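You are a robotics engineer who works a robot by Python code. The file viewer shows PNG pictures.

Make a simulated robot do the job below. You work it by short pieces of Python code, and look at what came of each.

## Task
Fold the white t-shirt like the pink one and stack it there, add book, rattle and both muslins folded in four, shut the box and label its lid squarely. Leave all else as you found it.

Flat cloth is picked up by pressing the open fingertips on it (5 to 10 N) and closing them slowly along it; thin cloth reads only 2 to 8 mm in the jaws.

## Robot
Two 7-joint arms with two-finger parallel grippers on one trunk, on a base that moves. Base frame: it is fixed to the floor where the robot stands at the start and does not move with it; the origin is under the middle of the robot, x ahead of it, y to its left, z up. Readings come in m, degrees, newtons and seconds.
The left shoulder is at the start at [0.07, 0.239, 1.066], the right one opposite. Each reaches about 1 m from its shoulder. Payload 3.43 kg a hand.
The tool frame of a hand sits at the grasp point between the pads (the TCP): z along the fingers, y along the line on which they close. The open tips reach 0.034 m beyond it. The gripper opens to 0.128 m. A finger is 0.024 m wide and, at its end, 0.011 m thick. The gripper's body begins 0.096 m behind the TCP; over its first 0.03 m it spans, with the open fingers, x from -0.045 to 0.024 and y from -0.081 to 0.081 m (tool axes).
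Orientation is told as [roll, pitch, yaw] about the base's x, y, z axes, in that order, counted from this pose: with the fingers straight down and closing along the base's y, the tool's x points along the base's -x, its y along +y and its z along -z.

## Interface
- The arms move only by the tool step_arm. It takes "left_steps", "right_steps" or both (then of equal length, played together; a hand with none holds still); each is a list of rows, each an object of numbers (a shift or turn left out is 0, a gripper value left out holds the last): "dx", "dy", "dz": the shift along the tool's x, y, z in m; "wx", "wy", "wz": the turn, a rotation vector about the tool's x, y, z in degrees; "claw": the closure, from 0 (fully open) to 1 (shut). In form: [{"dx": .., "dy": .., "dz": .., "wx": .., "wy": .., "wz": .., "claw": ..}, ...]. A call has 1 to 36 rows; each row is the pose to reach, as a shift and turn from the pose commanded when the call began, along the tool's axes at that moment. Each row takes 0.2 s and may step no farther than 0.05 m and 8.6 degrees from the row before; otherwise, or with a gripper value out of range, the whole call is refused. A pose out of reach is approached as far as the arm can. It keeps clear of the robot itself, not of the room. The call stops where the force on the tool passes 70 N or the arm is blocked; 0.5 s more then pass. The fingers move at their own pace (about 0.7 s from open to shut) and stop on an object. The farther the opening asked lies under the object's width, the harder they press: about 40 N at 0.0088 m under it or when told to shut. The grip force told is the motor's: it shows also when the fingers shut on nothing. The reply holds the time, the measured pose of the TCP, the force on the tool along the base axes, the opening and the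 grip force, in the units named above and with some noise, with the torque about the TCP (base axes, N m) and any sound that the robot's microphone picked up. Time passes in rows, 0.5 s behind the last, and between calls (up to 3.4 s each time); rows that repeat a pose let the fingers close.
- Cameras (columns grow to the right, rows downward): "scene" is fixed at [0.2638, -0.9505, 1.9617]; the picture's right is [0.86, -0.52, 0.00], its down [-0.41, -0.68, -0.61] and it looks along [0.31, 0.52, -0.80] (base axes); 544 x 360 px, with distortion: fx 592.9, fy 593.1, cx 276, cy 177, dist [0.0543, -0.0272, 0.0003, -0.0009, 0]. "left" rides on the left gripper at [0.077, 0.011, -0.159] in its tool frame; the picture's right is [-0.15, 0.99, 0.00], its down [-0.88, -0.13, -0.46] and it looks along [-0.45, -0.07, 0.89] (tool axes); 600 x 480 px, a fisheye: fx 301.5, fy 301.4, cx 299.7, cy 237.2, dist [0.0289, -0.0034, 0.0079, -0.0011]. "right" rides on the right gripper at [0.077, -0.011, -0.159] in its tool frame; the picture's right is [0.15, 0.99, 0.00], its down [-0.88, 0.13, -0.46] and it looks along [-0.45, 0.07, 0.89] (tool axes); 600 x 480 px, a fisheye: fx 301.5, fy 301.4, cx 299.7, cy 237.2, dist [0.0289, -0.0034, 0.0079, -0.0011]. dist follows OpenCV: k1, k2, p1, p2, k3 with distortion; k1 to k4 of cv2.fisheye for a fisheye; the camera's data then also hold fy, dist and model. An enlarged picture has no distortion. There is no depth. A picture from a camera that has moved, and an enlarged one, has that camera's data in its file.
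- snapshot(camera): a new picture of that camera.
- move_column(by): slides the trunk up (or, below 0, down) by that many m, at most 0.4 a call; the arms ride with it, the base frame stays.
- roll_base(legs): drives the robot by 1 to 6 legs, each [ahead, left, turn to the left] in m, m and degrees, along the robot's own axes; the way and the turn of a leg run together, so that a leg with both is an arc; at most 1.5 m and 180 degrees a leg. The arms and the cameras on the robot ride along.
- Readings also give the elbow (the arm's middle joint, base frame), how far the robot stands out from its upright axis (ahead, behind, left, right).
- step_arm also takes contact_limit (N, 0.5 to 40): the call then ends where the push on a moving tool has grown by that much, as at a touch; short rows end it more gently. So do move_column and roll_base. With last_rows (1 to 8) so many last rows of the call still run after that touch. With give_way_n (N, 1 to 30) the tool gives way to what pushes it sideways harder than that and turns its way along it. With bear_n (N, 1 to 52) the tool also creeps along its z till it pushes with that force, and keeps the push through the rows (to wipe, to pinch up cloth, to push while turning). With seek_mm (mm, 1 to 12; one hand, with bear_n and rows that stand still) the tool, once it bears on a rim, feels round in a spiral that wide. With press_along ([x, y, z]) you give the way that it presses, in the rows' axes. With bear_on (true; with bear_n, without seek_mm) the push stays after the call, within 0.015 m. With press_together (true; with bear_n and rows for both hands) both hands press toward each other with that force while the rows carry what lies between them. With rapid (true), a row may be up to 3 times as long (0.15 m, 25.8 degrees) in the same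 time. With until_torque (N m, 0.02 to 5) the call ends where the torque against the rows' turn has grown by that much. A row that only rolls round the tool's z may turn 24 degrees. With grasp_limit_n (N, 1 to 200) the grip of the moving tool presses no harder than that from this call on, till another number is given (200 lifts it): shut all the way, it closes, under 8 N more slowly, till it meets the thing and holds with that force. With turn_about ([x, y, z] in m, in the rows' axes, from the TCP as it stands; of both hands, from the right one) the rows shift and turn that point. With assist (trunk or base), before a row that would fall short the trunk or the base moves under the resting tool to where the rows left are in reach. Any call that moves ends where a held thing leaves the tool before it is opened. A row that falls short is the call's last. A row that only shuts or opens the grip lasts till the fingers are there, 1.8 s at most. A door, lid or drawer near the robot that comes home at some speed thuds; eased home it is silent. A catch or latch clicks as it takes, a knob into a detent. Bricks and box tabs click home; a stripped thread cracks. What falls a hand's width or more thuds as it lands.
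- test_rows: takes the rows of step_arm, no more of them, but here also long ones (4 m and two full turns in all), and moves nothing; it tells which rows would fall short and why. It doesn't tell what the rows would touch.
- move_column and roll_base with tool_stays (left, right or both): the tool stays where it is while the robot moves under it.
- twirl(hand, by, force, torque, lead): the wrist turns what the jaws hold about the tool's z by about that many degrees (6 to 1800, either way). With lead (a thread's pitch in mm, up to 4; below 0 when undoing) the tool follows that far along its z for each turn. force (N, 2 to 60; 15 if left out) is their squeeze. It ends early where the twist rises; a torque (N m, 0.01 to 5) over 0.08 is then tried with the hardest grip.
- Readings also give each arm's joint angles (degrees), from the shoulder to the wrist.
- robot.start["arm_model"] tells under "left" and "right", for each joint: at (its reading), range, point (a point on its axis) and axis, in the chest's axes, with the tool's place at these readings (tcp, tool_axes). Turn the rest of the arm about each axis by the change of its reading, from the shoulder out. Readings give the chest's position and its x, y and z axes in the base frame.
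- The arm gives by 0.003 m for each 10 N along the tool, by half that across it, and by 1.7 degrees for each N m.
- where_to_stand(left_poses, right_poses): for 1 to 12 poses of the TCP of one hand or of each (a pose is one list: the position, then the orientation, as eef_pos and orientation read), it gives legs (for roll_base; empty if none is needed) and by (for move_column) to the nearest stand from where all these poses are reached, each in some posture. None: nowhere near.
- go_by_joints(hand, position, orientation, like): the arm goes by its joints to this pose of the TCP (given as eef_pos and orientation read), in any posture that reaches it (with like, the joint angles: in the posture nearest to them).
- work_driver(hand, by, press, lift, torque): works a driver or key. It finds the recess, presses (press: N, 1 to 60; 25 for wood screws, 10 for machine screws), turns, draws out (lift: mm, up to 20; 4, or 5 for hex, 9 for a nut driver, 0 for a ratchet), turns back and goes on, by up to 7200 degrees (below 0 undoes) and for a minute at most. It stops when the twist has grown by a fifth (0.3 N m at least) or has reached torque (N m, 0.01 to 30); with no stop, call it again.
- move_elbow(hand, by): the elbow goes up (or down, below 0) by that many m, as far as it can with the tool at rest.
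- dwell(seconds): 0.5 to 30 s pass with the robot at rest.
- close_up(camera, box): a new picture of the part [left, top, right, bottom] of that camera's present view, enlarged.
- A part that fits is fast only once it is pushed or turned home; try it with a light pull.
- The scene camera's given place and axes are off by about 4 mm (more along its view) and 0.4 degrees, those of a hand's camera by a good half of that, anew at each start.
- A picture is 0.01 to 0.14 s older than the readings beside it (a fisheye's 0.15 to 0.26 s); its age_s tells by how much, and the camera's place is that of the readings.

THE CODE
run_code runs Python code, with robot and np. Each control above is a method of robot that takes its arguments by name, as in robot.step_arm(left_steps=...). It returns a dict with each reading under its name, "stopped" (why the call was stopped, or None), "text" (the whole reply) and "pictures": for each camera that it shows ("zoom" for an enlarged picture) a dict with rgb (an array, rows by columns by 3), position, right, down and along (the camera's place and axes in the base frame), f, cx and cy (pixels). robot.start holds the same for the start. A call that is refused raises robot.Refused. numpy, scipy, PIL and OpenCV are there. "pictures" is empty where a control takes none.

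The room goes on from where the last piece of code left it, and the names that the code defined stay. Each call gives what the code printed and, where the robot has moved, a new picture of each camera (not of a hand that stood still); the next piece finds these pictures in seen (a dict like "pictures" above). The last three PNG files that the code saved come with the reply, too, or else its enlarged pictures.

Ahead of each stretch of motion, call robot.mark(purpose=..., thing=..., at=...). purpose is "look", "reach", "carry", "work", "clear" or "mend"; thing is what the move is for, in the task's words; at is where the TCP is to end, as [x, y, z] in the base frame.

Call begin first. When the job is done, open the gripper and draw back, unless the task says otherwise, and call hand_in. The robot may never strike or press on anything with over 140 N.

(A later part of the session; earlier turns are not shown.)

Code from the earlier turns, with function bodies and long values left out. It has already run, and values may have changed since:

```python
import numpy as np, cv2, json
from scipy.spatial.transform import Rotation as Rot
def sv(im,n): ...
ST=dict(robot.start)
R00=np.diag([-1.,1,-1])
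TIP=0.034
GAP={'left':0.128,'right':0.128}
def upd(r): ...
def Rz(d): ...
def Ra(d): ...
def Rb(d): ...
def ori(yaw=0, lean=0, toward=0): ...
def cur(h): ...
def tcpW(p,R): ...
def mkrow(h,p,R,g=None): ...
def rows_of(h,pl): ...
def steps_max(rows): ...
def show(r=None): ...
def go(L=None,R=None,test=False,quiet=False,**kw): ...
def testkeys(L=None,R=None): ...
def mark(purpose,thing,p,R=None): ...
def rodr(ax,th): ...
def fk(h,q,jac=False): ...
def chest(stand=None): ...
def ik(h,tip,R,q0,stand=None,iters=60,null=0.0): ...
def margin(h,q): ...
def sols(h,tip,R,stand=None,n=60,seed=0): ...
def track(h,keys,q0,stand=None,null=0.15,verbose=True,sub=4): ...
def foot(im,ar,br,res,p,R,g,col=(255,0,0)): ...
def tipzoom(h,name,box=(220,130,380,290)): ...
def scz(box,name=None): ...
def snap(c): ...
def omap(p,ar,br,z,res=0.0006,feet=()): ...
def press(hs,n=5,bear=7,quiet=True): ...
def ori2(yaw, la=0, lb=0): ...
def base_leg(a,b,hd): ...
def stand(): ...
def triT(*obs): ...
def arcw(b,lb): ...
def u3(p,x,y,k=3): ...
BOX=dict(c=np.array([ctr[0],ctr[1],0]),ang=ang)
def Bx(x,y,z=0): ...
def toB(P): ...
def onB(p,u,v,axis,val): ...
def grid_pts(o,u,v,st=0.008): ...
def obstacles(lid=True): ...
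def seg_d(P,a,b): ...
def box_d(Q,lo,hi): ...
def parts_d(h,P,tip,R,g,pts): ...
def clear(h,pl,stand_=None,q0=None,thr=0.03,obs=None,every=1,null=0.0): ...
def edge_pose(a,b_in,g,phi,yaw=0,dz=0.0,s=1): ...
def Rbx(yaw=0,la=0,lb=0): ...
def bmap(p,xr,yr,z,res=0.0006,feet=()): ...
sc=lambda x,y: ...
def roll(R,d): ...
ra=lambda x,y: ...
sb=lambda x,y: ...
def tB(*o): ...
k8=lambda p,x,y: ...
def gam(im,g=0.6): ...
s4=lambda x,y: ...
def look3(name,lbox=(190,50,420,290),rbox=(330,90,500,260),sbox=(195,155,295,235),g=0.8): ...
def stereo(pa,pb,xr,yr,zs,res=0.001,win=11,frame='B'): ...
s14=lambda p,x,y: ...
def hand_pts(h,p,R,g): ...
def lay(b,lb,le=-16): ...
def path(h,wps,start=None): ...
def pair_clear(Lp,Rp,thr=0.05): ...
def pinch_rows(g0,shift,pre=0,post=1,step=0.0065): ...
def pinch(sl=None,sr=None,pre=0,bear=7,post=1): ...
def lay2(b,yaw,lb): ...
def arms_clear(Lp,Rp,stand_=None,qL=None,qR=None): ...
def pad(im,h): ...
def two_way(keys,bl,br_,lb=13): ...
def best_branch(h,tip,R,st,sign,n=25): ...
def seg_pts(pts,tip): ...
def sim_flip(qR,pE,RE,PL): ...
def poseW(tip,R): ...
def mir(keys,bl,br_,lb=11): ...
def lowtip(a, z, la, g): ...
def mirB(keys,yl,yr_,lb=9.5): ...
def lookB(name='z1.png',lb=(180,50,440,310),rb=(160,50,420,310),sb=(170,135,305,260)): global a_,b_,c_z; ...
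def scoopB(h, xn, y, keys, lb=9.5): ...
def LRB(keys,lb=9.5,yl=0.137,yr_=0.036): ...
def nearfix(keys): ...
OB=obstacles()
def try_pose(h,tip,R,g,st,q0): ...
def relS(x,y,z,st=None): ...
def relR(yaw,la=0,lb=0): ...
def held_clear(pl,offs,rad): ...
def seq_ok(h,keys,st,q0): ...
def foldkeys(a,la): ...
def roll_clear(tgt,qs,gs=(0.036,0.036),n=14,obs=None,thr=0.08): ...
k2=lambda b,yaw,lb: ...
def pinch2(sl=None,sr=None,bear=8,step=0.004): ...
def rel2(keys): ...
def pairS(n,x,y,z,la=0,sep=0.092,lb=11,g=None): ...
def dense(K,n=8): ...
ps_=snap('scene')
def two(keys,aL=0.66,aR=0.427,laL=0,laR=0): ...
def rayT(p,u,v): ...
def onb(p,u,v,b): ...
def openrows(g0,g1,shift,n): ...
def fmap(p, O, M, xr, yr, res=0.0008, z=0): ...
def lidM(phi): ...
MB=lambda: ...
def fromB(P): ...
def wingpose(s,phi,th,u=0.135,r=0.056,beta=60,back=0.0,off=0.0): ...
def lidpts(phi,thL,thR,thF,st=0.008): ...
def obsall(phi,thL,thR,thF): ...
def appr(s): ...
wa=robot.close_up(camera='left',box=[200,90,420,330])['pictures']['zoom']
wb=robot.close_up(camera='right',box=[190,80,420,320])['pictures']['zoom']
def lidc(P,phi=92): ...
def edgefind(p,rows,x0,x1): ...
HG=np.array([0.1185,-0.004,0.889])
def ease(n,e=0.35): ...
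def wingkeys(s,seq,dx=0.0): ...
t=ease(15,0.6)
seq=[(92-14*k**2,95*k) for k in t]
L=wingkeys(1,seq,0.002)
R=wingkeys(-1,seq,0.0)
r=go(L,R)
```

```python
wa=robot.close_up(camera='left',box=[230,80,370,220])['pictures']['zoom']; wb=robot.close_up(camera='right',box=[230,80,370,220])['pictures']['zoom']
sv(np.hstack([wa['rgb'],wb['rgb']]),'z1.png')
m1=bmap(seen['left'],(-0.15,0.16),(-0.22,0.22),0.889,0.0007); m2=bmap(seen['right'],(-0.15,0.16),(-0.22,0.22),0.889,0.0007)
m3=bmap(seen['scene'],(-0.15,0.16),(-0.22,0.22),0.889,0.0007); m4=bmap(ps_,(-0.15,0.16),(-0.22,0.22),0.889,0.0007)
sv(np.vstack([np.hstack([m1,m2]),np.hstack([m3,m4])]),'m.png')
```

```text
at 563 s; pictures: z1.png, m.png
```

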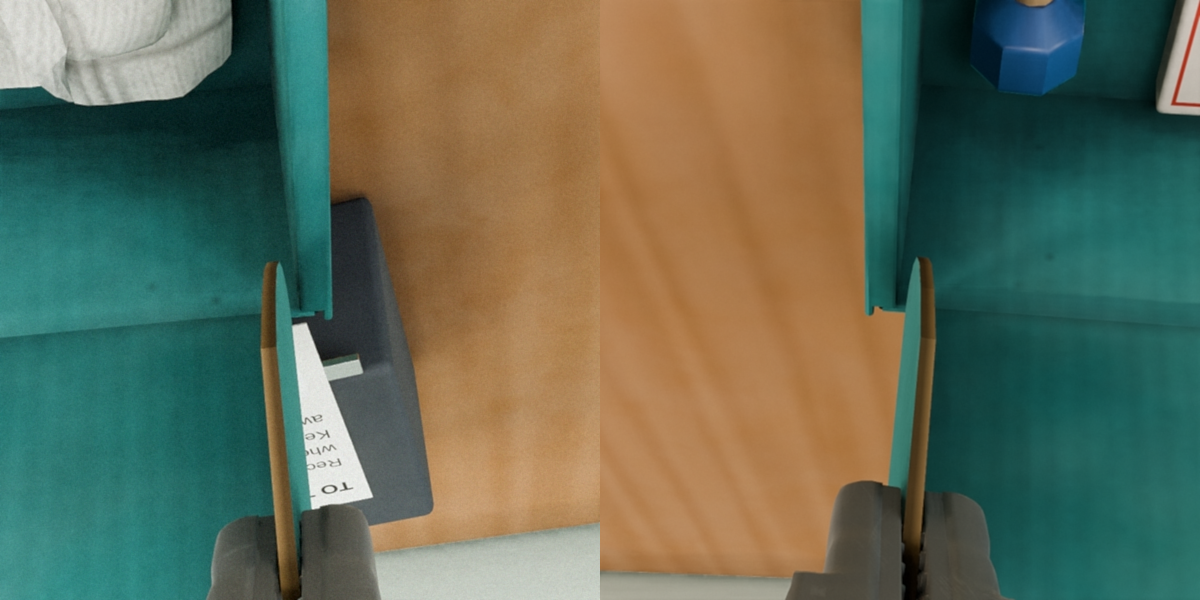

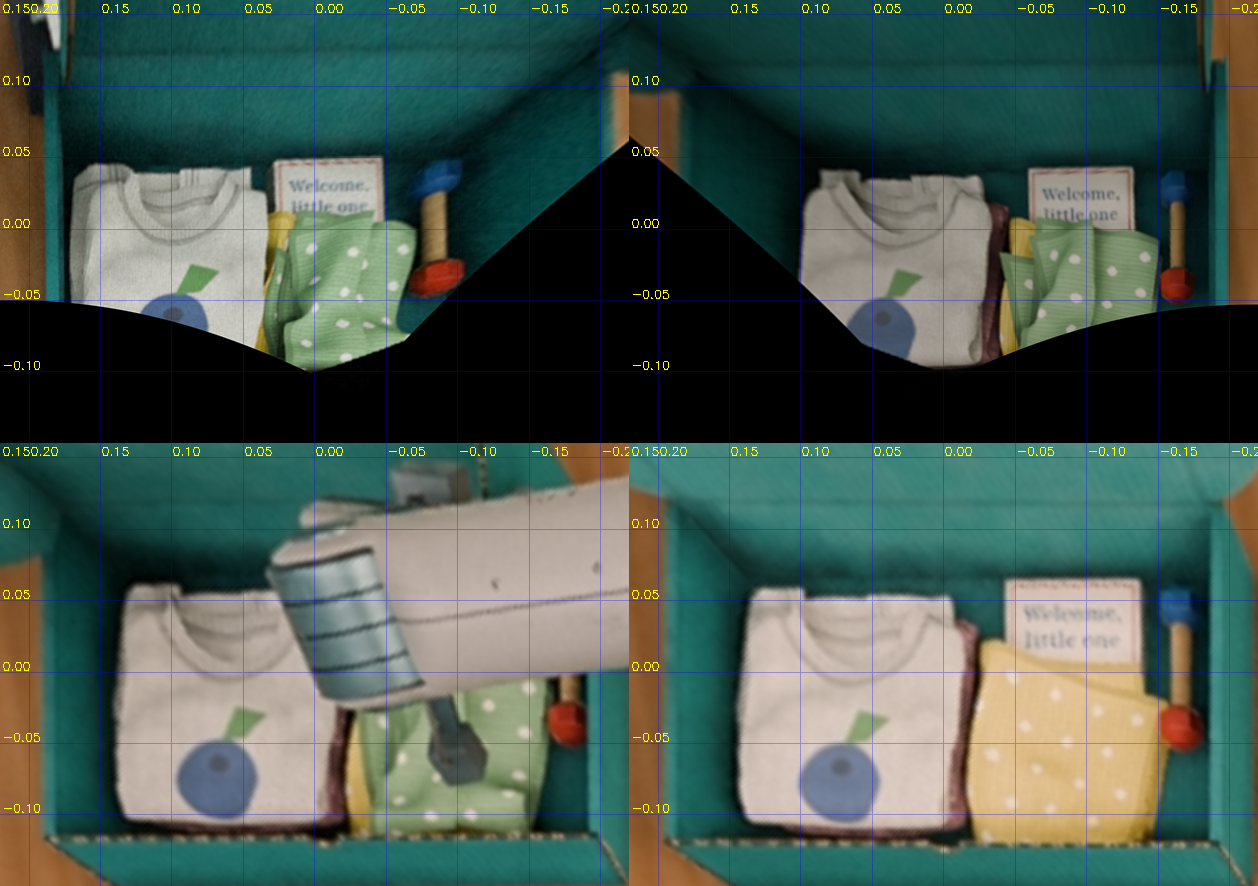

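```python
HG=np.array([0.1212,-0.0045,0.890])
def lidrot(pose,dphi):
    # rotate a pose (table frame) about the lid hinge; dphi<0 closes
    ax=MB()@np.array([0,1.,0]); Rm=Rot.from_rotvec(ax*np.radians(dphi)).as_matrix(); h=fromB(HG)
    return h+Rm@(pose[0]-h),Rm@pose[1]
cl_=(L[-1][1],L[-1][2]); cr_=(R[-1][1],R[-1][2])
print(toB(lidrot(cl_,-40)[0]), toB(wingpose(1,38,95)[0]))
t=ease(10,0.7)
L=[(1,*lidrot(cl_,-40*k),None) for k in t]; R=[(1,*lidrot(cr_,-40*k),None) for k in t]
go(L,R,test=True)
O=obsall(38,95,95,0); O.pop('wingL');O.pop('wingR');O.pop('lid');O.pop('flap')
clear('left',path('left',L),thr=0.05,obs=O);clear('right',path('right',R),thr=0.05,obs=O)
```

```text
[-0.01942074  0.17311928  0.92793762] [-0.0195273   0.17261928  0.92915362]
{'left_steps': (10, (np.float64(0.0167), np.float64(5.34))), 'right_steps': (10, (np.float64(0.0168), np.float64(5.34)))}
every row is in reach
left ikerr 0.0 margin(deg,joint,row) (13, 4, 4) qend [ 37.  42. -91. 120. -45. -85. 103.] elb [ 0.19 -0.03  1.05] | {'walls-body': (0.044, 10), 'walls-fing': (0.027, 10), 'table-cam': (0.044, 10)}
right ikerr 0.0 margin(deg,joint,row) (9, 6, 10) qend [  65.   30. -129.  119.  -31. -106.  126.] elb [ 0.23 -0.97  1.14] | {'walls-body': (0.045, 10), 'walls-fing': (0.025, 10)}
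at 563 s; pictures: scene
```

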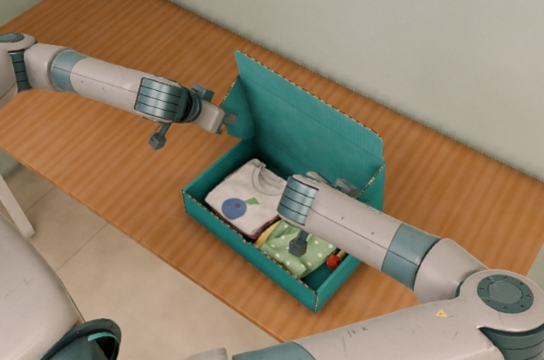

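```python
mark('work','box lid',L[-1][1],L[-1][2])
r=go(L,R); print([l for l in r['text'].split('\n') if 'torque' in l or 'sound' in l or 'chest pos' in l])
cl_=(L[-1][1],L[-1][2]); cr_=(R[-1][1],R[-1][2])
lookB('z1.png',lb=(190,30,410,250),rb=(190,30,410,250),sb=(165,90,405,320))
```

```text
left tip [ 0.4768 -0.3724  0.9291] z [ 0.99 -0.05 -0.13] y [ 0.04  1.   -0.07] F [3.5 3.5 1.4] gap 0.0026 gf 15.6 J [37.9, 42.0, -91.7, 120.8, -45.9, -85.9, 103.3] elb [ 0.19 -0.03  1.05]
right tip [ 0.4416 -0.7244  0.9265] z [ 0.98 -0.13 -0.13] y [0.14 0.99 0.07] F [ 0.4 -2.2 -0.4] gap 0.0026 gf 19.2 J [58.8, 33.6, -119.4, 119.8, -36.6, -101.8, 117.9] elb [ 0.19 -0.99  1.11]
t 565.1 stopped None
  > left joints allow a turn about the tool's z of: [310.0, -160.0]
  > right joints allow a turn about the tool's z of: [150.0, -310.0]
['left_torque: [0.24, -0.46, -0.28]', 'right_torque: [0.14, -0.18, 0.18]', 'chest position: [0.0722, -0.5179, 1.3165]']
at 565 s; pictures: scene, right, left, z1.png
```

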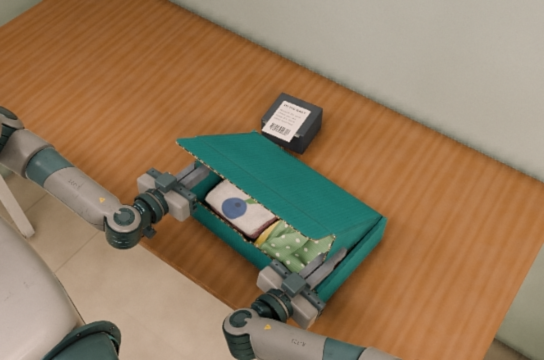

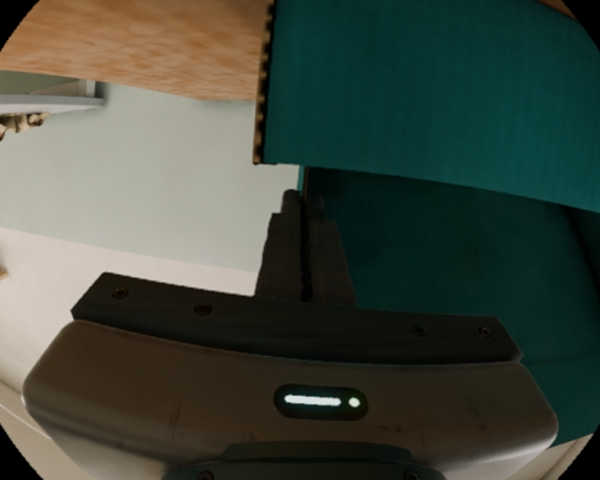

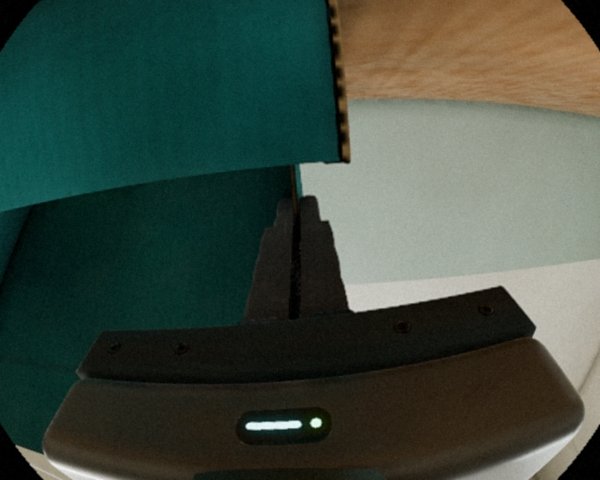

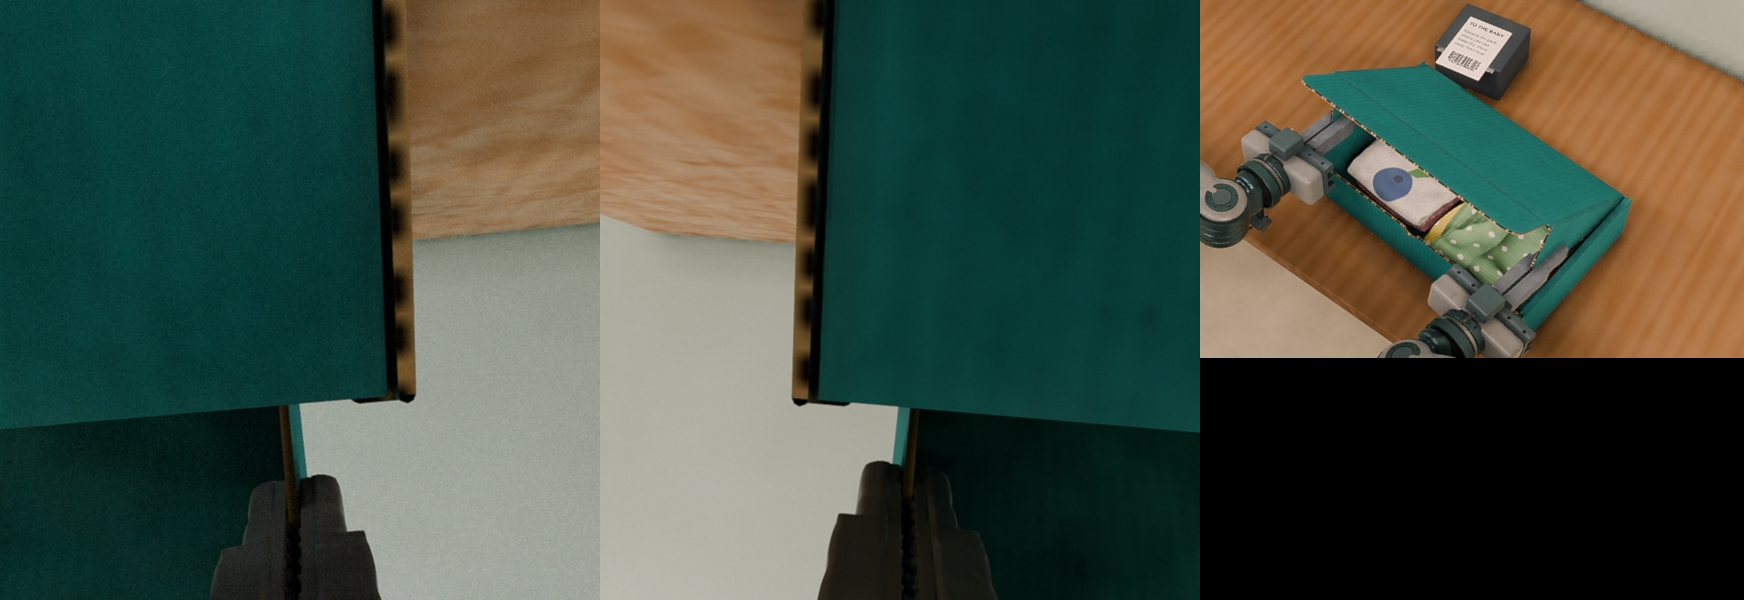

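```python
s1=scz((300,200,400,300)); s2=scz((165,115,275,215))
sv(np.hstack([s1['rgb'],s2['rgb']]),'z1.png')
SC1=snap('scene'); labS=scz((245,85,335,160),'z2.png')
ims=[fmap(p,HG,lidM(38),(-0.02,0.34),(-0.22,0.22),0.0007) for p in (SC1,seen['left'],seen['right'])]
sv(np.hstack(ims),'m.png')
```

```text
at 565 s; pictures: z1.png, z2.png, m.png
```

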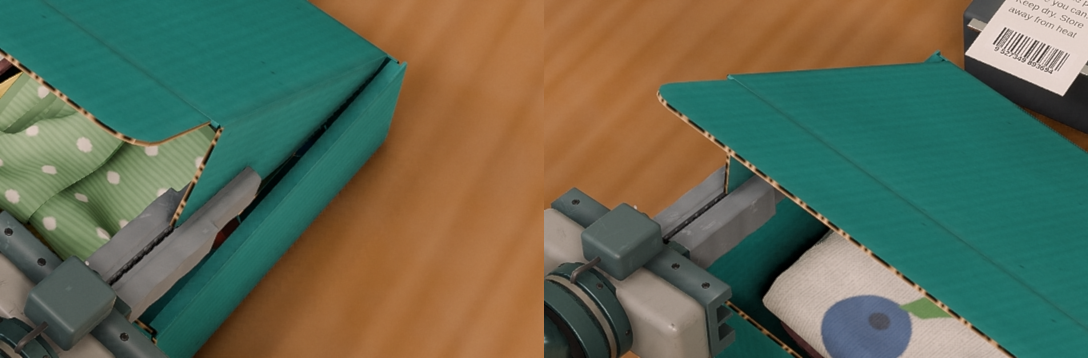

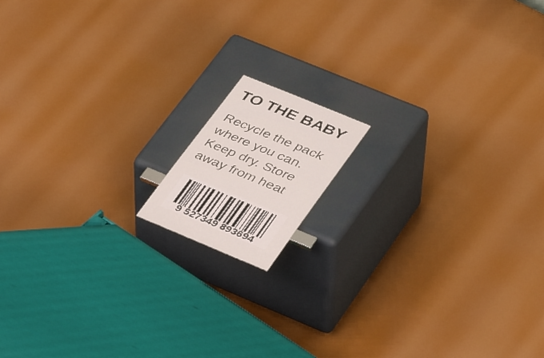

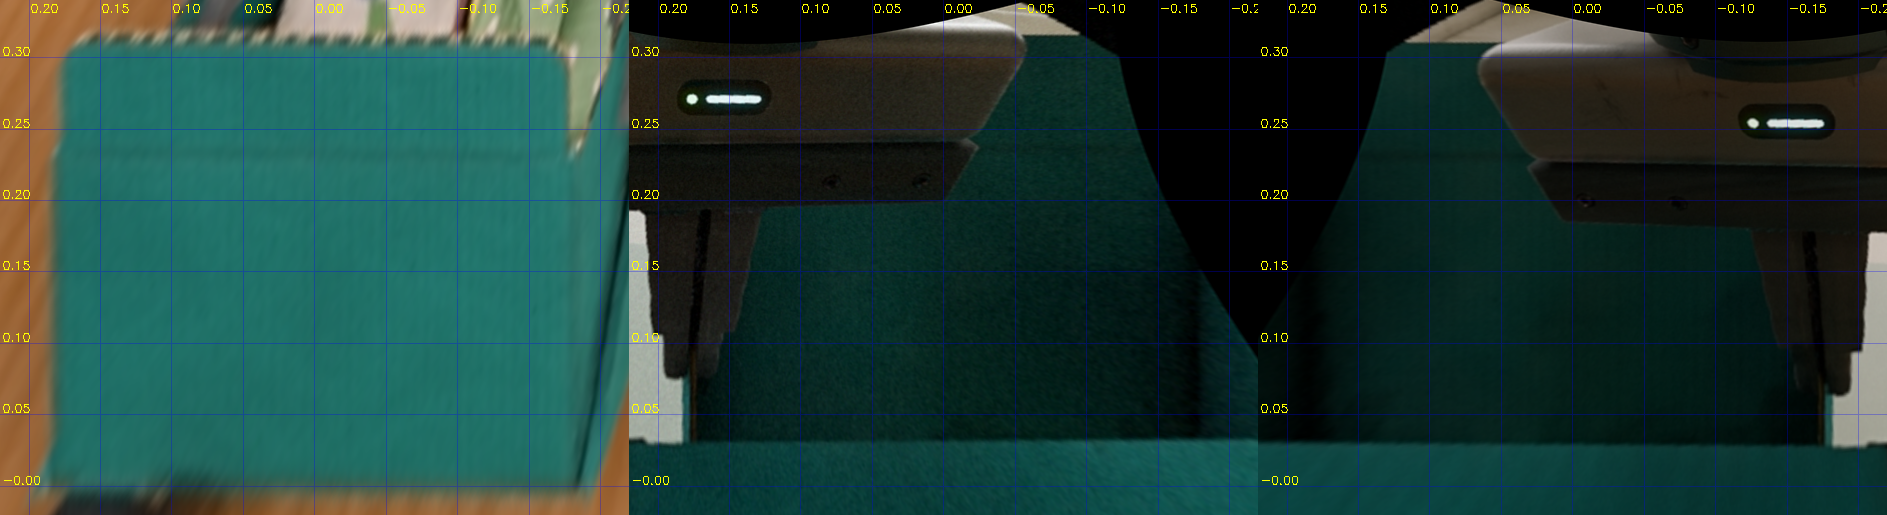

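```python
LL=0.2335
def flappose(phi,th,lam,g,d=None,y=0.03,lift=0.0,lb=0):
    """right hand, closing along box x; front finger on the flap (d from the crease), or d=None: rear finger also on the lid"""
    M=lidM(phi);U,Y,N=M.T; t=np.radians(th); e=U*np.cos(t)+N*np.sin(t); m=U*np.sin(t)-N*np.cos(t)
    Rt=Rbx(90,-lam,lb); Rm=MB().T@Rt; C=HG+LL*U; C=np.array([C[0],y,C[2]])
    def sup(sg,nv):
        cs=[(Rm@np.array([0,sg*(g/2+.002),-.002]),.002),(Rm@np.array([0,sg*(g/2+.0075),-.0035]),.0035)]
        c,r_=min(cs,key=lambda q:q[0]@nv-q[1]); return c-r_*nv
    cA=sup(1,m)
    if d is None:
        cB=sup(-1,-N); d=(0.0013+lift-((0.0013*m-cA+cB)@(-N)))/(e@(-N))
        return fromB(C+d*e+0.0013*m-cA),Rt,d
    return fromB(C+d*e+(0.0013+lift)*m-cA),Rt,d
print([ (phi,lam,round(flappose(phi,108,lam,0.058)[2],4)) for phi,lam in((38,25),(30,27),(20,30),(16,30))])
q=np.array(ST['right_joint angles'],float); _,_,pts=ik('right',*cur('right'),q,None,iters=10); print('shoulder',toB(pts[1]),'wrist',toB(pts[5]))
def slerpR(R0,R1,s): return Rot.from_rotvec(Rot.from_matrix(R1@R0.T).as_rotvec()*s).as_matrix()@R0
p0,R0=cr_; pf,Rf,_=flappose(38,0,12,0.058,0.066,lift=0.012)
print(toB(pf), np.degrees(np.linalg.norm(Rot.from_matrix(Rf@R0.T).as_rotvec())))
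R=[(2,p0-0.004*R0[:,2],R0,0.022),(3,p0-0.055*R0[:,2]+np.array([0,0,.003]),slerpR(R0,Rf,0.03),0.026),(5,Bx(-0.085,-0.265,1.02),slerpR(R0,Rf,0.36),0.04),(5,Bx(-0.095,-0.21,1.125),slerpR(R0,Rf,0.70),0.055),(5,Bx(-0.085,-0.02,1.115),slerpR(R0,Rf,0.98),0.058),(2,pf,Rf,0.058)]
pR=path('right',R); print(steps_max(rows_of('right',pR)))
O=obsall(38,95,90,0)
q=clear('right',pR[4:],thr=0.04,obs=O)
arms_clear([(*cl_,0.003)]*len(pR),pR)
go(None,R,test=True)
for th in (0,20,40,60,80,100,108):
    O=obsall(38,95,90,th); lam=12+13*th/108; d=np.interp(th,[0,60,108],[.066,.062,.05])
    p,Rr,_=flappose(38,th,lam,0.058,d); print(th,toB(p).round(3),end=' '); q=clear('right',[(p,Rr,0.058)],q0=q,thr=0.02,obs=O)
    print('   left vs flap',{k:round(float(v.min()),3) for k,v in parts_d('left',O['flap'],*cur('left'),0.003,None).items()})
```

```text
[(38, 25, np.float64(0.0535)), (30, 27, np.float64(0.0501)), (20, 30, np.float64(0.0454)), (16, 30, np.float64(0.0424))]
shoulder [-0.55062936 -0.25404113  1.31729566] wrist [-0.28842605 -0.16976253  0.96220106]
[-0.06803603  0.03        1.09179445] 113.54695965962645
(np.float64(0.0467), np.float64(7.72))
right ikerr 0.0436 margin(deg,joint,row) (0, 4, 5) qend [ 131.   -3. -133.  107.  114.  -43.   -2.] elb [ 0.25 -0.73  1.58] | {'walls-fing': (0.036, 1), 'flap-fing': (0.012, 18), 'wingR-fing': (-0.0, 3)}
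arm-arm (0.107, 'Lhand', 'fing', 22)
{'right_steps': (22, (np.float64(0.0467), np.float64(7.72)))}
right hand would fall short: row 9, 10, 11, 12, 13, 14, 15, 16, 17, 18, 19, 20, 21, 22 (row 9: joint 4 at its end (1 is at the shoulder); short by 0.011 m and 3.0 degrees; another posture of the arm reaches the last pose; with assist the robot looks for a place from which the rows are in reach)
0 [-0.075  0.03   1.082] right ikerr 0.0 margin(deg,joint,row) (13, 3, 1) qend [ 131.   -4. -134.  108.  113.  -42.   -0.] elb [ 0.25 -0.73  1.58] | {'flap-fing': (0.002, 1)}
   left vs flap {'body': 0.077, 'block': 0.068, 'cam': 0.15, 'fing': 0.084}
20 [-0.087  0.03   1.064] right ikerr 0.0 margin(deg,joint,row) (10, 3, 1) qend [ 132.   -7. -137.  112.  107.  -36.    8.] elb [ 0.24 -0.7   1.58] | {'flap-fing': (0.002, 1)}
   left vs flap {'body': 0.06, 'block': 0.044, 'cam': 0.123, 'fing': 0.084}
40 [-0.09   0.03   1.044] right ikerr 0.0 margin(deg,joint,row) (7, 3, 1) qend [ 133.  -12. -140.  114.  100.  -31.   17.] elb [ 0.24 -0.67  1.58] | {'lid-fing': (0.019, 1), 'flap-fing': (0.001, 1)}
   left vs flap {'body': 0.035, 'block': 0.018, 'cam': 0.101, 'fing': 0.071}
60 [-0.092  0.03   1.022] right ikerr 0.0001 margin(deg,joint,row) (3, 3, 1) qend [ 134.  -17. -144.  116.   90.  -26.   30.] elb [ 0.23 -0.64  1.58] | {'lid-fing': (-0.0, 1), 'flap-fing': (-0.002, 1)}
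   left vs flap {'body': 0.01, 'block': 0.018, 'cam': 0.091, 'fing': 0.045}
80 [-0.078  0.03   1.008] right ikerr 0.0 margin(deg,joint,row) (0, 3, 1) qend [ 132.  -19. -147.  115.   82.  -25.   38.] elb [ 0.23 -0.62  1.57] | {'lid-fing': (-0.003, 1), 'flap-fing': (0.001, 1)}
   left vs flap {'body': 0.019, 'block': 0.035, 'cam': 0.096, 'fing': 0.024}
100 [-0.061  0.03   1.   ] right ikerr 0.0001 margin(deg,joint,row) (0, 3, 1) qend [ 130.  -19. -147.  114.   77.  -27.   42.] elb [ 0.25 -0.63  1.55] | {'lid-fing': (0.001, 1), 'flap-fing': (0.002, 1)}
   left vs flap {'body': 0.042, 'block': 0.058, 'cam': 0.115, 'fing': 0.011}
108 [-0.054  0.03   0.999] right ikerr 0.0001 margin(deg,joint,row) (0, 3, 1) qend [ 129.  -18. -147.  113.   75.  -28.   43.] elb [ 0.25 -0.63  1.55] | {'lid-fing': (0.004, 1), 'flap-fing': (0.003, 1)}
   left vs flap {'body': 0.053, 'block': 0.069, 'cam': 0.124, 'fing': 0.008}
at 565 s; pictures: scene
```

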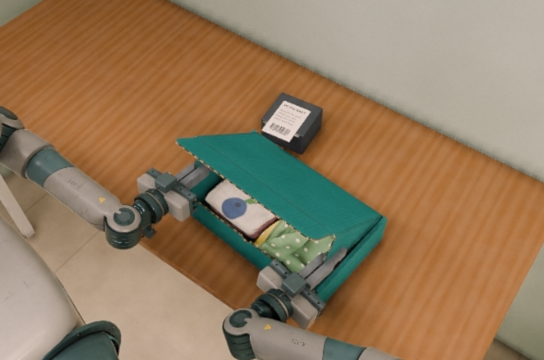

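```python
SH=np.array([-0.5506,-0.254,1.3173])
def hR(pitch,roll):  # right hand: pitch below horizontal (deg), roll 0 = camera under/toward robot, 90 = camera to the right
    return MB()@Rb(-(90-pitch))@Rz(roll)@R00
print(np.degrees(np.linalg.norm(Rot.from_matrix(hR(7.5,0)@R0.T).as_rotvec())), np.degrees(np.linalg.norm(Rot.from_matrix(hR(70,90)@Rbx(90,-20,0).T).as_rotvec())))
yp=0.02
pf,Rf,_=flappose(38,0,15,0.06,0.066,y=yp,lift=0.012)
R=[(2,p0-0.004*R0[:,2],R0,0.022),(3,Bx(-0.080,-0.185,0.926),hR(20,0),0.024),(3,Bx(-0.072,-0.245,0.94),hR(40,8),0.03),(4,Bx(-0.03,-0.285,1.01),hR(62,28),0.04),(4,Bx(-0.025,-0.235,1.095),hR(72,58),0.05),(5,Bx(-0.055,-0.05,1.112),hR(75,88),0.06),(3,pf,Rf,0.06)]
pR=path('right',R); print(steps_max(rows_of('right',pR)))
print([round(float(np.linalg.norm(toB(p-0.277*Rr[:,2])-SH)),3) for p,Rr,g in pR])
O=obsall(38,95,90,0)
q=clear('right',pR[4:],thr=0.04,obs=O)
for i,(p,Rr,g) in enumerate(pR[:12]):
    print(i+1,{n:round(min(float(v.min()) for v in parts_d('right',O[n],p,Rr,g,None).values()),3) for n in('wingR','flap','walls','table')})
go(None,R,test=True)
```

```text
5.024922021758331 0.0
(np.float64(0.0444), np.float64(7.9))
[0.443, 0.44, 0.417, 0.39, 0.37, 0.352, 0.338, 0.333, 0.337, 0.352, 0.374, 0.397, 0.407, 0.418, 0.43, 0.442, 0.444, 0.447, 0.453, 0.463, 0.475, 0.483, 0.49, 0.496]
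right ikerr 0.0001 margin(deg,joint,row) (5, 4, 4) qend [ 115.    9. -112.  110.   92.  -67.    9.] elb [ 0.3  -0.82  1.48] | {'walls-fing': (0.026, 1), 'flap-body': (0.012, 6), 'flap-block': (0.034, 4), 'flap-fing': (0.012, 20), 'wingR-fing': (0.005, 2)}
1 {'wingR': -0.002, 'flap': 0.071, 'walls': 0.025, 'table': 0.05}
2 {'wingR': 0.004, 'flap': 0.072, 'walls': 0.026, 'table': 0.053}
3 {'wingR': 0.006, 'flap': 0.071, 'walls': 0.026, 'table': 0.076}
4 {'wingR': 0.009, 'flap': 0.079, 'walls': 0.026, 'table': 0.105}
5 {'wingR': 0.012, 'flap': 0.08, 'walls': 0.026, 'table': 0.115}
6 {'wingR': 0.005, 'flap': 0.06, 'walls': 0.028, 'table': 0.116}
7 {'wingR': 0.011, 'flap': 0.04, 'walls': 0.033, 'table': 0.122}
8 {'wingR': 0.025, 'flap': 0.034, 'walls': 0.048, 'table': 0.128}
9 {'wingR': 0.036, 'flap': 0.021, 'walls': 0.066, 'table': 0.139}
10 {'wingR': 0.048, 'flap': 0.012, 'walls': 0.088, 'table': 0.157}
11 {'wingR': 0.056, 'flap': 0.031, 'walls': 0.11, 'table': 0.177}
12 {'wingR': 0.059, 'flap': 0.048, 'walls': 0.13, 'table': 0.198}
{'right_steps': (24, (np.float64(0.0444), np.float64(7.9)))}
every row is in reach
at 565 s; pictures: scene
```

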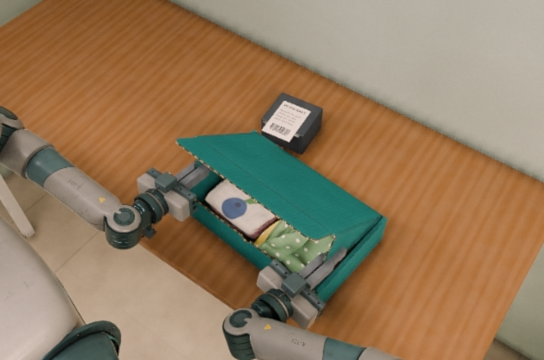

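```python
R=[(2,p0-0.004*R0[:,2],R0,0.022),(3,Bx(-0.082,-0.186,0.926),hR(20,0),0.024),(3,Bx(-0.074,-0.255,0.94),hR(40,8),0.03),(4,Bx(-0.03,-0.298,1.01),hR(62,28),0.04),(4,Bx(-0.025,-0.24,1.098),hR(72,58),0.05),(5,Bx(-0.055,-0.05,1.114),hR(75,88),0.06),(3,pf,Rf,0.06)]
pR=path('right',R); print(steps_max(rows_of('right',pR)))
q=clear('right',pR[4:],thr=0.04,obs=O)
assert steps_max(rows_of('right',pR))[0]<0.0495
robot.mark(purpose='work',thing='box lid',at=tcpW(*cl_))
r=upd(robot.step_arm(left_steps=[{'dx':0.0}],grasp_limit_n=26)); show(r)
mark('reach','box lid front flap',pf,Rf)
r=go(None,R); print([l for l in r['text'].split('\n') if 'torque' in l or 'sound' in l or 'chest pos' in l])
```

```text
(np.float64(0.0452), np.float64(7.9))
right ikerr 0.0001 margin(deg,joint,row) (5, 4, 4) qend [ 115.    9. -113.  110.   93.  -66.    9.] elb [ 0.29 -0.82  1.49] | {'walls-fing': (0.026, 1), 'flap-body': (0.023, 6), 'flap-fing': (0.012, 20), 'wingR-fing': (0.005, 2)}
left tip [ 0.4768 -0.3724  0.9289] z [ 0.99 -0.05 -0.13] y [ 0.04  1.   -0.07] F [2.1 2.6 2.5] gap 0.0022 gf 23.4 J [37.8, 42.0, -91.7, 120.7, -46.1, -85.9, 103.4] elb [ 0.19 -0.03  1.05]
right tip [ 0.4414 -0.7246  0.9263] z [ 0.98 -0.14 -0.13] y [0.15 0.99 0.07] F [ 1.  -1.3 -0.4] gap 0.0026 gf 18.8 J [58.8, 33.5, -119.5, 119.7, -36.7, -101.8, 117.9] elb [ 0.19 -0.99  1.11]
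t 565.7 stopped None
  > left joints allow a turn about the tool's z of: [310.0, -160.0]
left tip [ 0.4765 -0.3719  0.9286] z [ 0.99 -0.05 -0.13] y [ 0.04  1.   -0.07] F [2.2 1.8 1.6] gap 0.0026 gf 23.3 J [37.9, 42.0, -91.8, 120.9, -46.1, -85.9, 103.1] elb [ 0.19 -0.03  1.05]
right tip [ 0.4157 -0.5199  1.0937] z [ 0.25 -0.03 -0.97] y [-0.96  0.09 -0.25] F [-0.8 -0.5 -0.9] gap 0.0607 gf 0.1 J [110.5, 10.2, -107.0, 109.8, 90.0, -73.1, 8.7] elb [ 0.3  -0.83  1.46]
t 571.5 stopped None
  > right joints allow a turn about the tool's z of: [160.0, -180.0]
['left_torque: [0.34, -0.58, -0.47]', 'right_torque: [0.17, -0.12, 0.03]', 'chest position: [0.0722, -0.5168, 1.3158]']
at 572 s; pictures: scene, right
```

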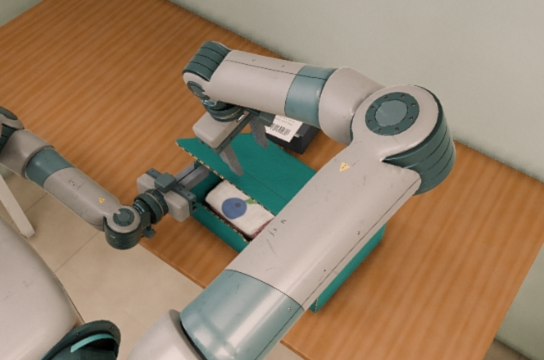

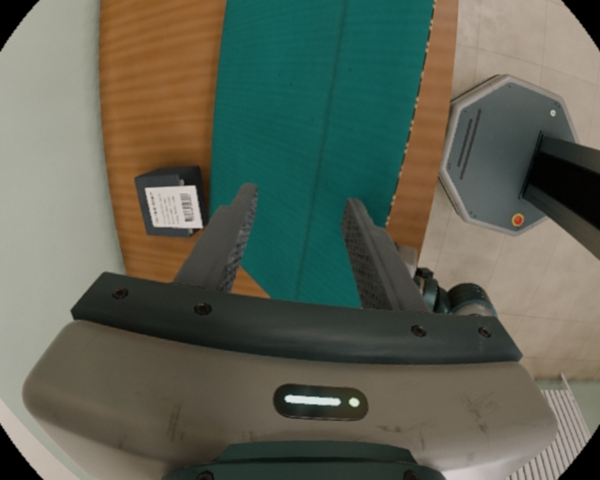

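```python
PR3=seen['right']; lab5=robot.close_up(camera='right',box=[120,150,230,260])['pictures']['zoom']
ims=[fmap(p,HG,lidM(38),(0.1,0.34),(-0.22,0.22),0.0006) for p in (seen['right'],snap('left'))]
sv(np.hstack(ims),'m.png')
def fingclear(p,Rr,g,P,sg):
    Q=(P-(np.array(p)-TIP*Rr[:,2]))@Rr*[1,sg,1]
    return float(min(box_d(Q,(-.012,g/2,0.0),(.012,g/2+.011,.034)).min(),box_d(Q,(-.013,g/2,-.096),(.013,g/2+.019,0.0)).min()))
t=ease(16,0.6); seq=[]
for k in t:
    th=-10+118*k; lam=np.interp(th,[-10,10,70,108],[15,17,30,27]); g=np.interp(th,[-10,20,60,90,108],[.06,.062,.072,.066,.059]); d=np.interp(th,[0,70,108],[.066,.064,.052])
    p,Rr,_=flappose(38,th,lam,g,d,y=yp); seq.append((1,p,Rr,g))
    Ol=lidpts(38,95,90,max(th,0),0.003)
    print(round(th),toB(p).round(3),'B-lid',round(fingclear(p,Rr,g,Ol['lid'],-1),4),'B-flap',round(fingclear(p,Rr,g,Ol['flap'],-1),4),'A-lid',round(fingclear(p,Rr,g,Ol['lid'],1),4))
go(None,seq,test=True)
```

```text
-6 [-0.07  0.02  1.09] B-lid 0.0687 B-flap 0.0643 A-lid 0.0624
-1 [-0.074  0.02   1.086] B-lid 0.0642 B-flap 0.059 A-lid 0.062
5 [-0.078  0.02   1.081] B-lid 0.0584 B-flap 0.0544 A-lid 0.0614
13 [-0.083  0.02   1.074] B-lid 0.0519 B-flap 0.0492 A-lid 0.0607
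21 [-0.086  0.02   1.067] B-lid 0.0451 B-flap 0.0433 A-lid 0.0601
30 [-0.088  0.02   1.059] B-lid 0.0383 B-flap 0.0369 A-lid 0.0594
39 [-0.089  0.02   1.05 ] B-lid 0.0311 B-flap 0.0298 A-lid 0.0588
49 [-0.088  0.02   1.041] B-lid 0.0242 B-flap 0.0231 A-lid 0.0583
59 [-0.085  0.02   1.033] B-lid 0.0187 B-flap 0.0183 A-lid 0.0579
68 [-0.087  0.02   1.021] B-lid 0.0081 B-flap 0.0084 A-lid 0.0631
77 [-0.08   0.02   1.014] B-lid 0.005 B-flap 0.0091 A-lid 0.0605
85 [-0.073  0.02   1.008] B-lid 0.0039 B-flap 0.0117 A-lid 0.0562
93 [-0.067  0.02   1.004] B-lid 0.0038 B-flap 0.0146 A-lid 0.0514
99 [-0.062  0.02   1.001] B-lid 0.0035 B-flap 0.0169 A-lid 0.0466
104 [-0.058  0.02   0.999] B-lid 0.0036 B-flap 0.019 A-lid 0.0425
108 [-0.055  0.02   0.999] B-lid 0.0041 B-flap 0.0207 A-lid 0.0393
{'right_steps': (16, (np.float64(0.0122), np.float64(2.07)))}
every row is in reach
at 572 s; pictures: scene, m.png
```

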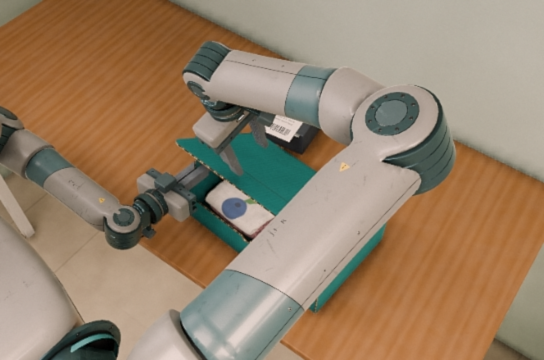

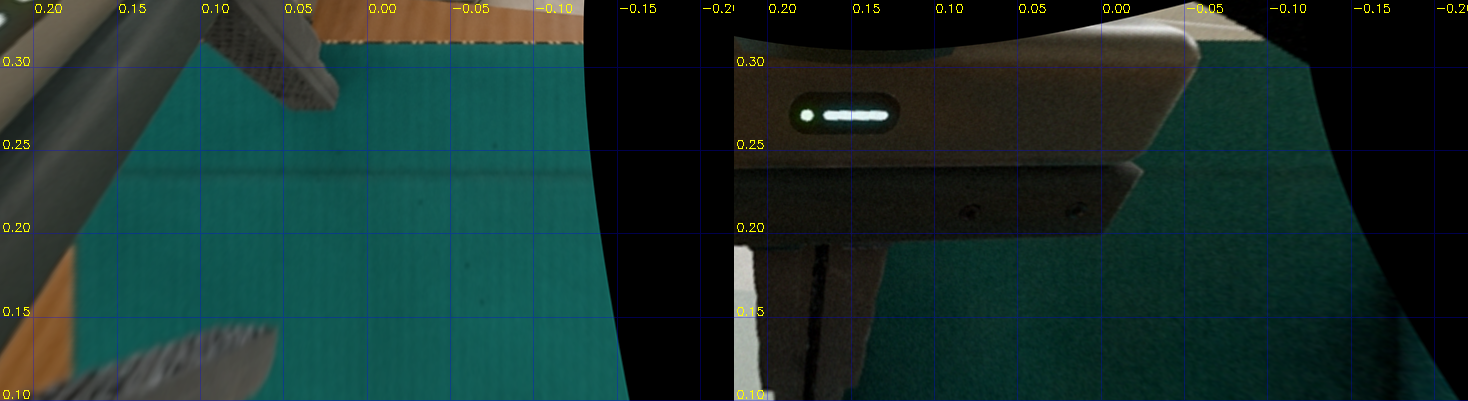

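```python
LL=0.2355; seq=[]
for k in t:
    th=-10+117*k; lam=np.interp(th,[-10,10,70,107],[15,17,30,27]); g=np.interp(th,[-10,20,60,90,107],[.06,.062,.072,.066,.059]); d=np.interp(th,[0,58,70,107],[.064,.066,.061,.052])
    p,Rr,_=flappose(38,th,lam,g,d,y=yp); seq.append((1,p,Rr,g))
mark('work','box lid front flap',seq[-1][1],seq[-1][2])
r=go(None,seq); print([l for l in r['text'].split('\n') if 'torque' in l or 'sound' in l])
pl_=snap('left'); sv(np.hstack([gam(pl_['rgb']),pad(scz((150,110,300,260))['rgb'],480)]),'z1.png')
```

```text
left tip [ 0.4785 -0.3698  0.9276] z [ 0.99 -0.03 -0.14] y [ 0.02  1.   -0.06] F [ 6.4  2.1 -3.4] gap 0.0026 gf 23.7 J [38.0, 41.7, -91.4, 120.8, -44.9, -86.6, 102.5] elb [ 0.19 -0.03  1.05]
right tip [ 0.4216 -0.521   1.0013] z [ 0.45 -0.04 -0.89] y [-0.89  0.07 -0.45] F [-7.  -1.2  3.3] gap 0.0596 gf 2.5 J [104.4, 5.8, -117.8, 116.9, 64.2, -70.9, 27.9] elb [ 0.32 -0.8   1.41]
t 575.3 stopped None
  > right joints allow a turn about the tool's z of: [180.0, -220.0]
['left_torque: [0.21, 0.14, 0.14]', 'right_torque: [-0.05, -0.02, 0.11]']
at 575 s; pictures: scene, right, left, z1.png
```

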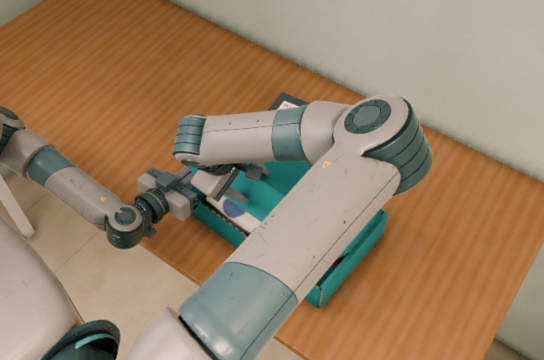

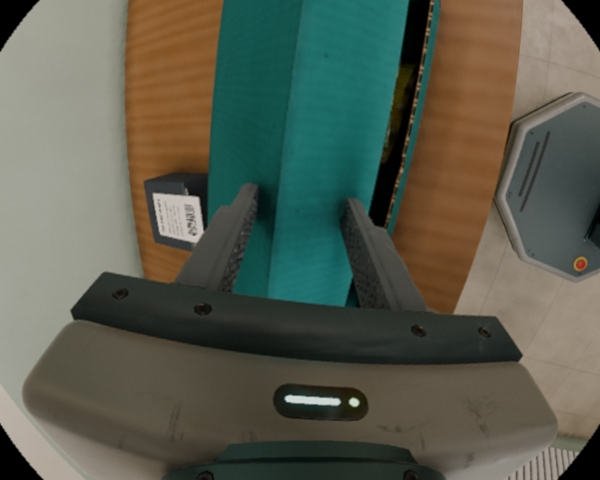

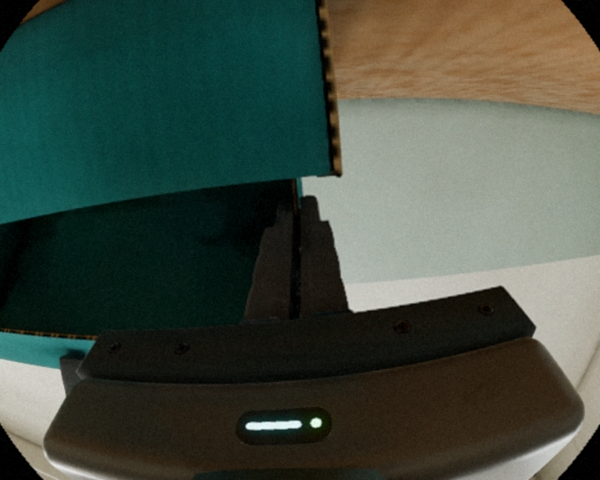

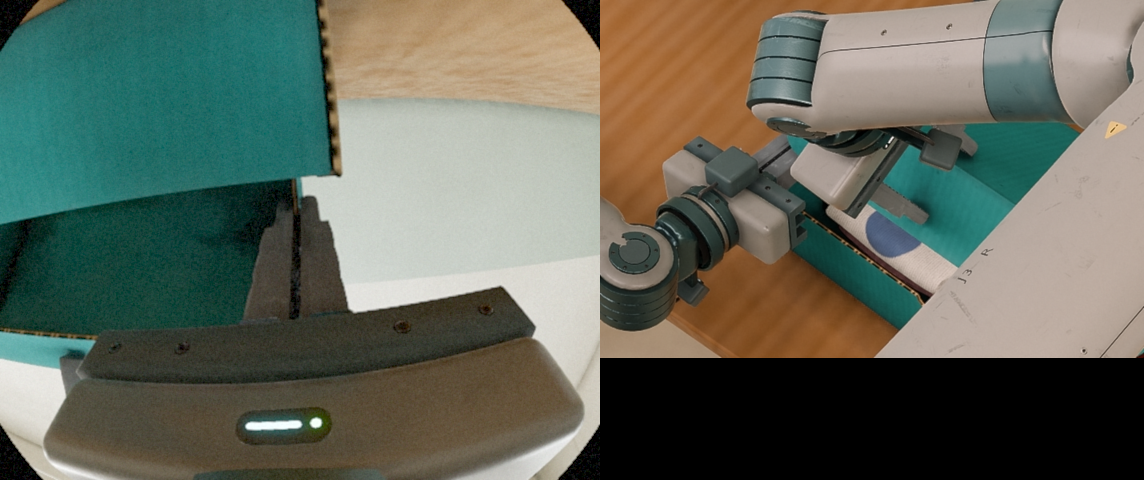

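```python
SC2=snap('scene'); PR4=snap('right'); PL4=snap('left')
s1=scz((295,190,405,320))
a=cv2.resize(SC1['rgb'][190:320,290:400],None,fx=5,fy=5,interpolation=cv2.INTER_CUBIC); b=cv2.resize(SC2['rgb'][190:320,290:400],None,fx=5,fy=5,interpolation=cv2.INTER_CUBIC)
c=cv2.resize(ps_['rgb'][190:320,290:400],None,fx=5,fy=5,interpolation=cv2.INTER_CUBIC)
sv(np.hstack([c,a,b]),'z1.png')
sv(s1['rgb'],'z2.png')
m1=bmap(PR4,(-0.16,0.16),(-0.22,0.22),0.889,0.0007); m2=bmap(PR4,(-0.16,0.16),(-0.22,0.22),0.80,0.0007)
sv(np.hstack([m1,m2]),'m.png')
```

```text
at 575 s; pictures: z1.png, z2.png, m.png
```

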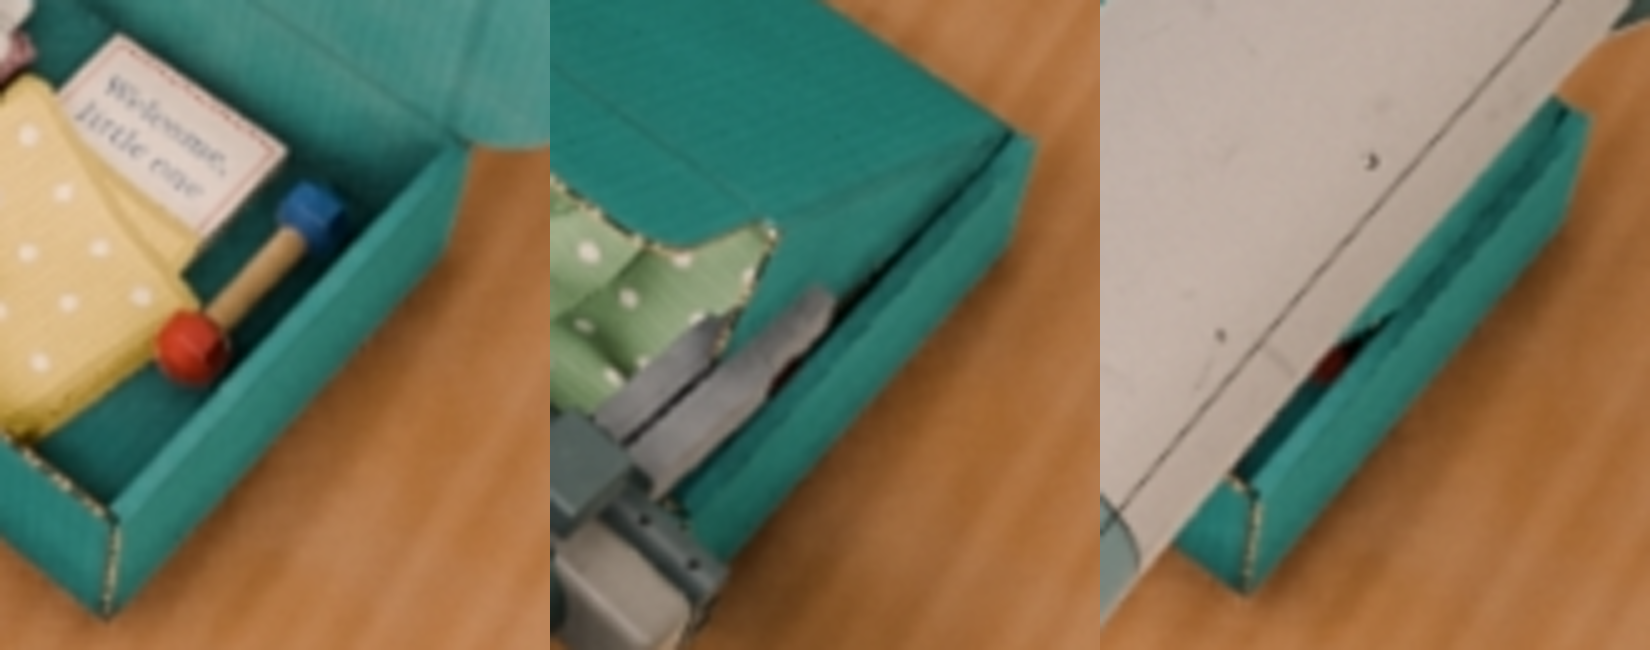

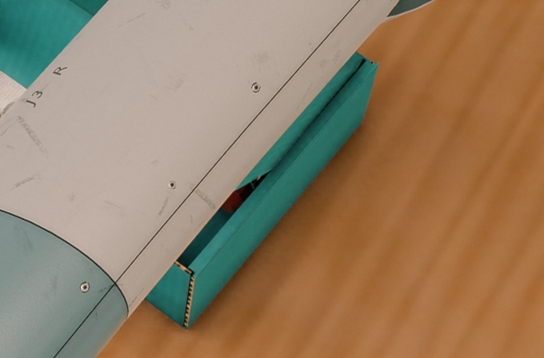

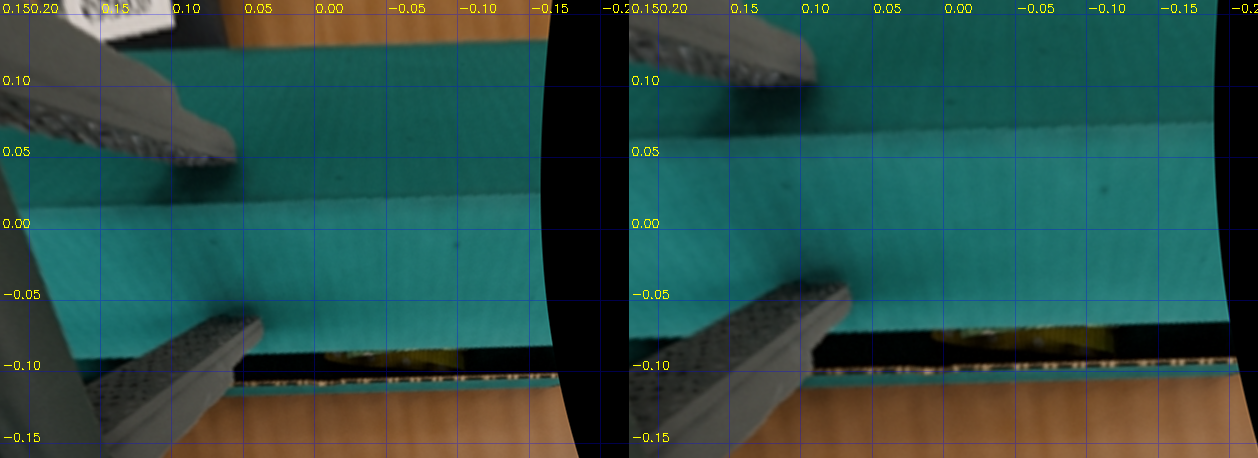

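```python
for nm,uv,z in(('FRtop',(193,274),.889),('FRbot',(186,328),.80),('BRtop',(379,62),.889),('BRbot',(363,120),.80)): print(nm,onB(s1,*uv,2,z))
BOX0=dict(BOX)
c_new=fromB([0.0095,-0.0035,0]); BOX['c']=c_new; BOX['ang']=BOX['ang']+1.4
HG=np.array([0.1175,0.0,0.890])
OB.update(obstacles(lid=False)); OB.pop('lid',None)
za=robot.close_up(camera='left',box=[0,260,140,400])['pictures']['zoom']; zb=robot.close_up(camera='right',box=[190,60,450,320])['pictures']['zoom']; zc=scz((200,140,290,230))
sv(np.hstack([gam(za['rgb']),zb['rgb'],pad(zc['rgb'],600)]),'z1.png')
m1=bmap(PR4,(-0.16,0.16),(-0.22,0.22),0.889,0.0007); m2=bmap(SC2,(-0.16,0.16),(-0.22,0.22),0.889,0.0007)
sv(np.hstack([m1,m2]),'m.png')
print(toB(cur('left')[0]),toB(cur('right')[0]))
```

```text
FRtop [-0.1011 -0.1987  0.889 ]
FRbot [-0.1015 -0.1991  0.8   ]
BRtop [ 0.1386 -0.1938  0.889 ]
BRbot [ 0.1404 -0.1928  0.8   ]
[-0.02244605  0.17979753  0.92761553] [-0.06874921  0.02506152  1.00130582]
at 575 s; pictures: z1.png, m.png
```

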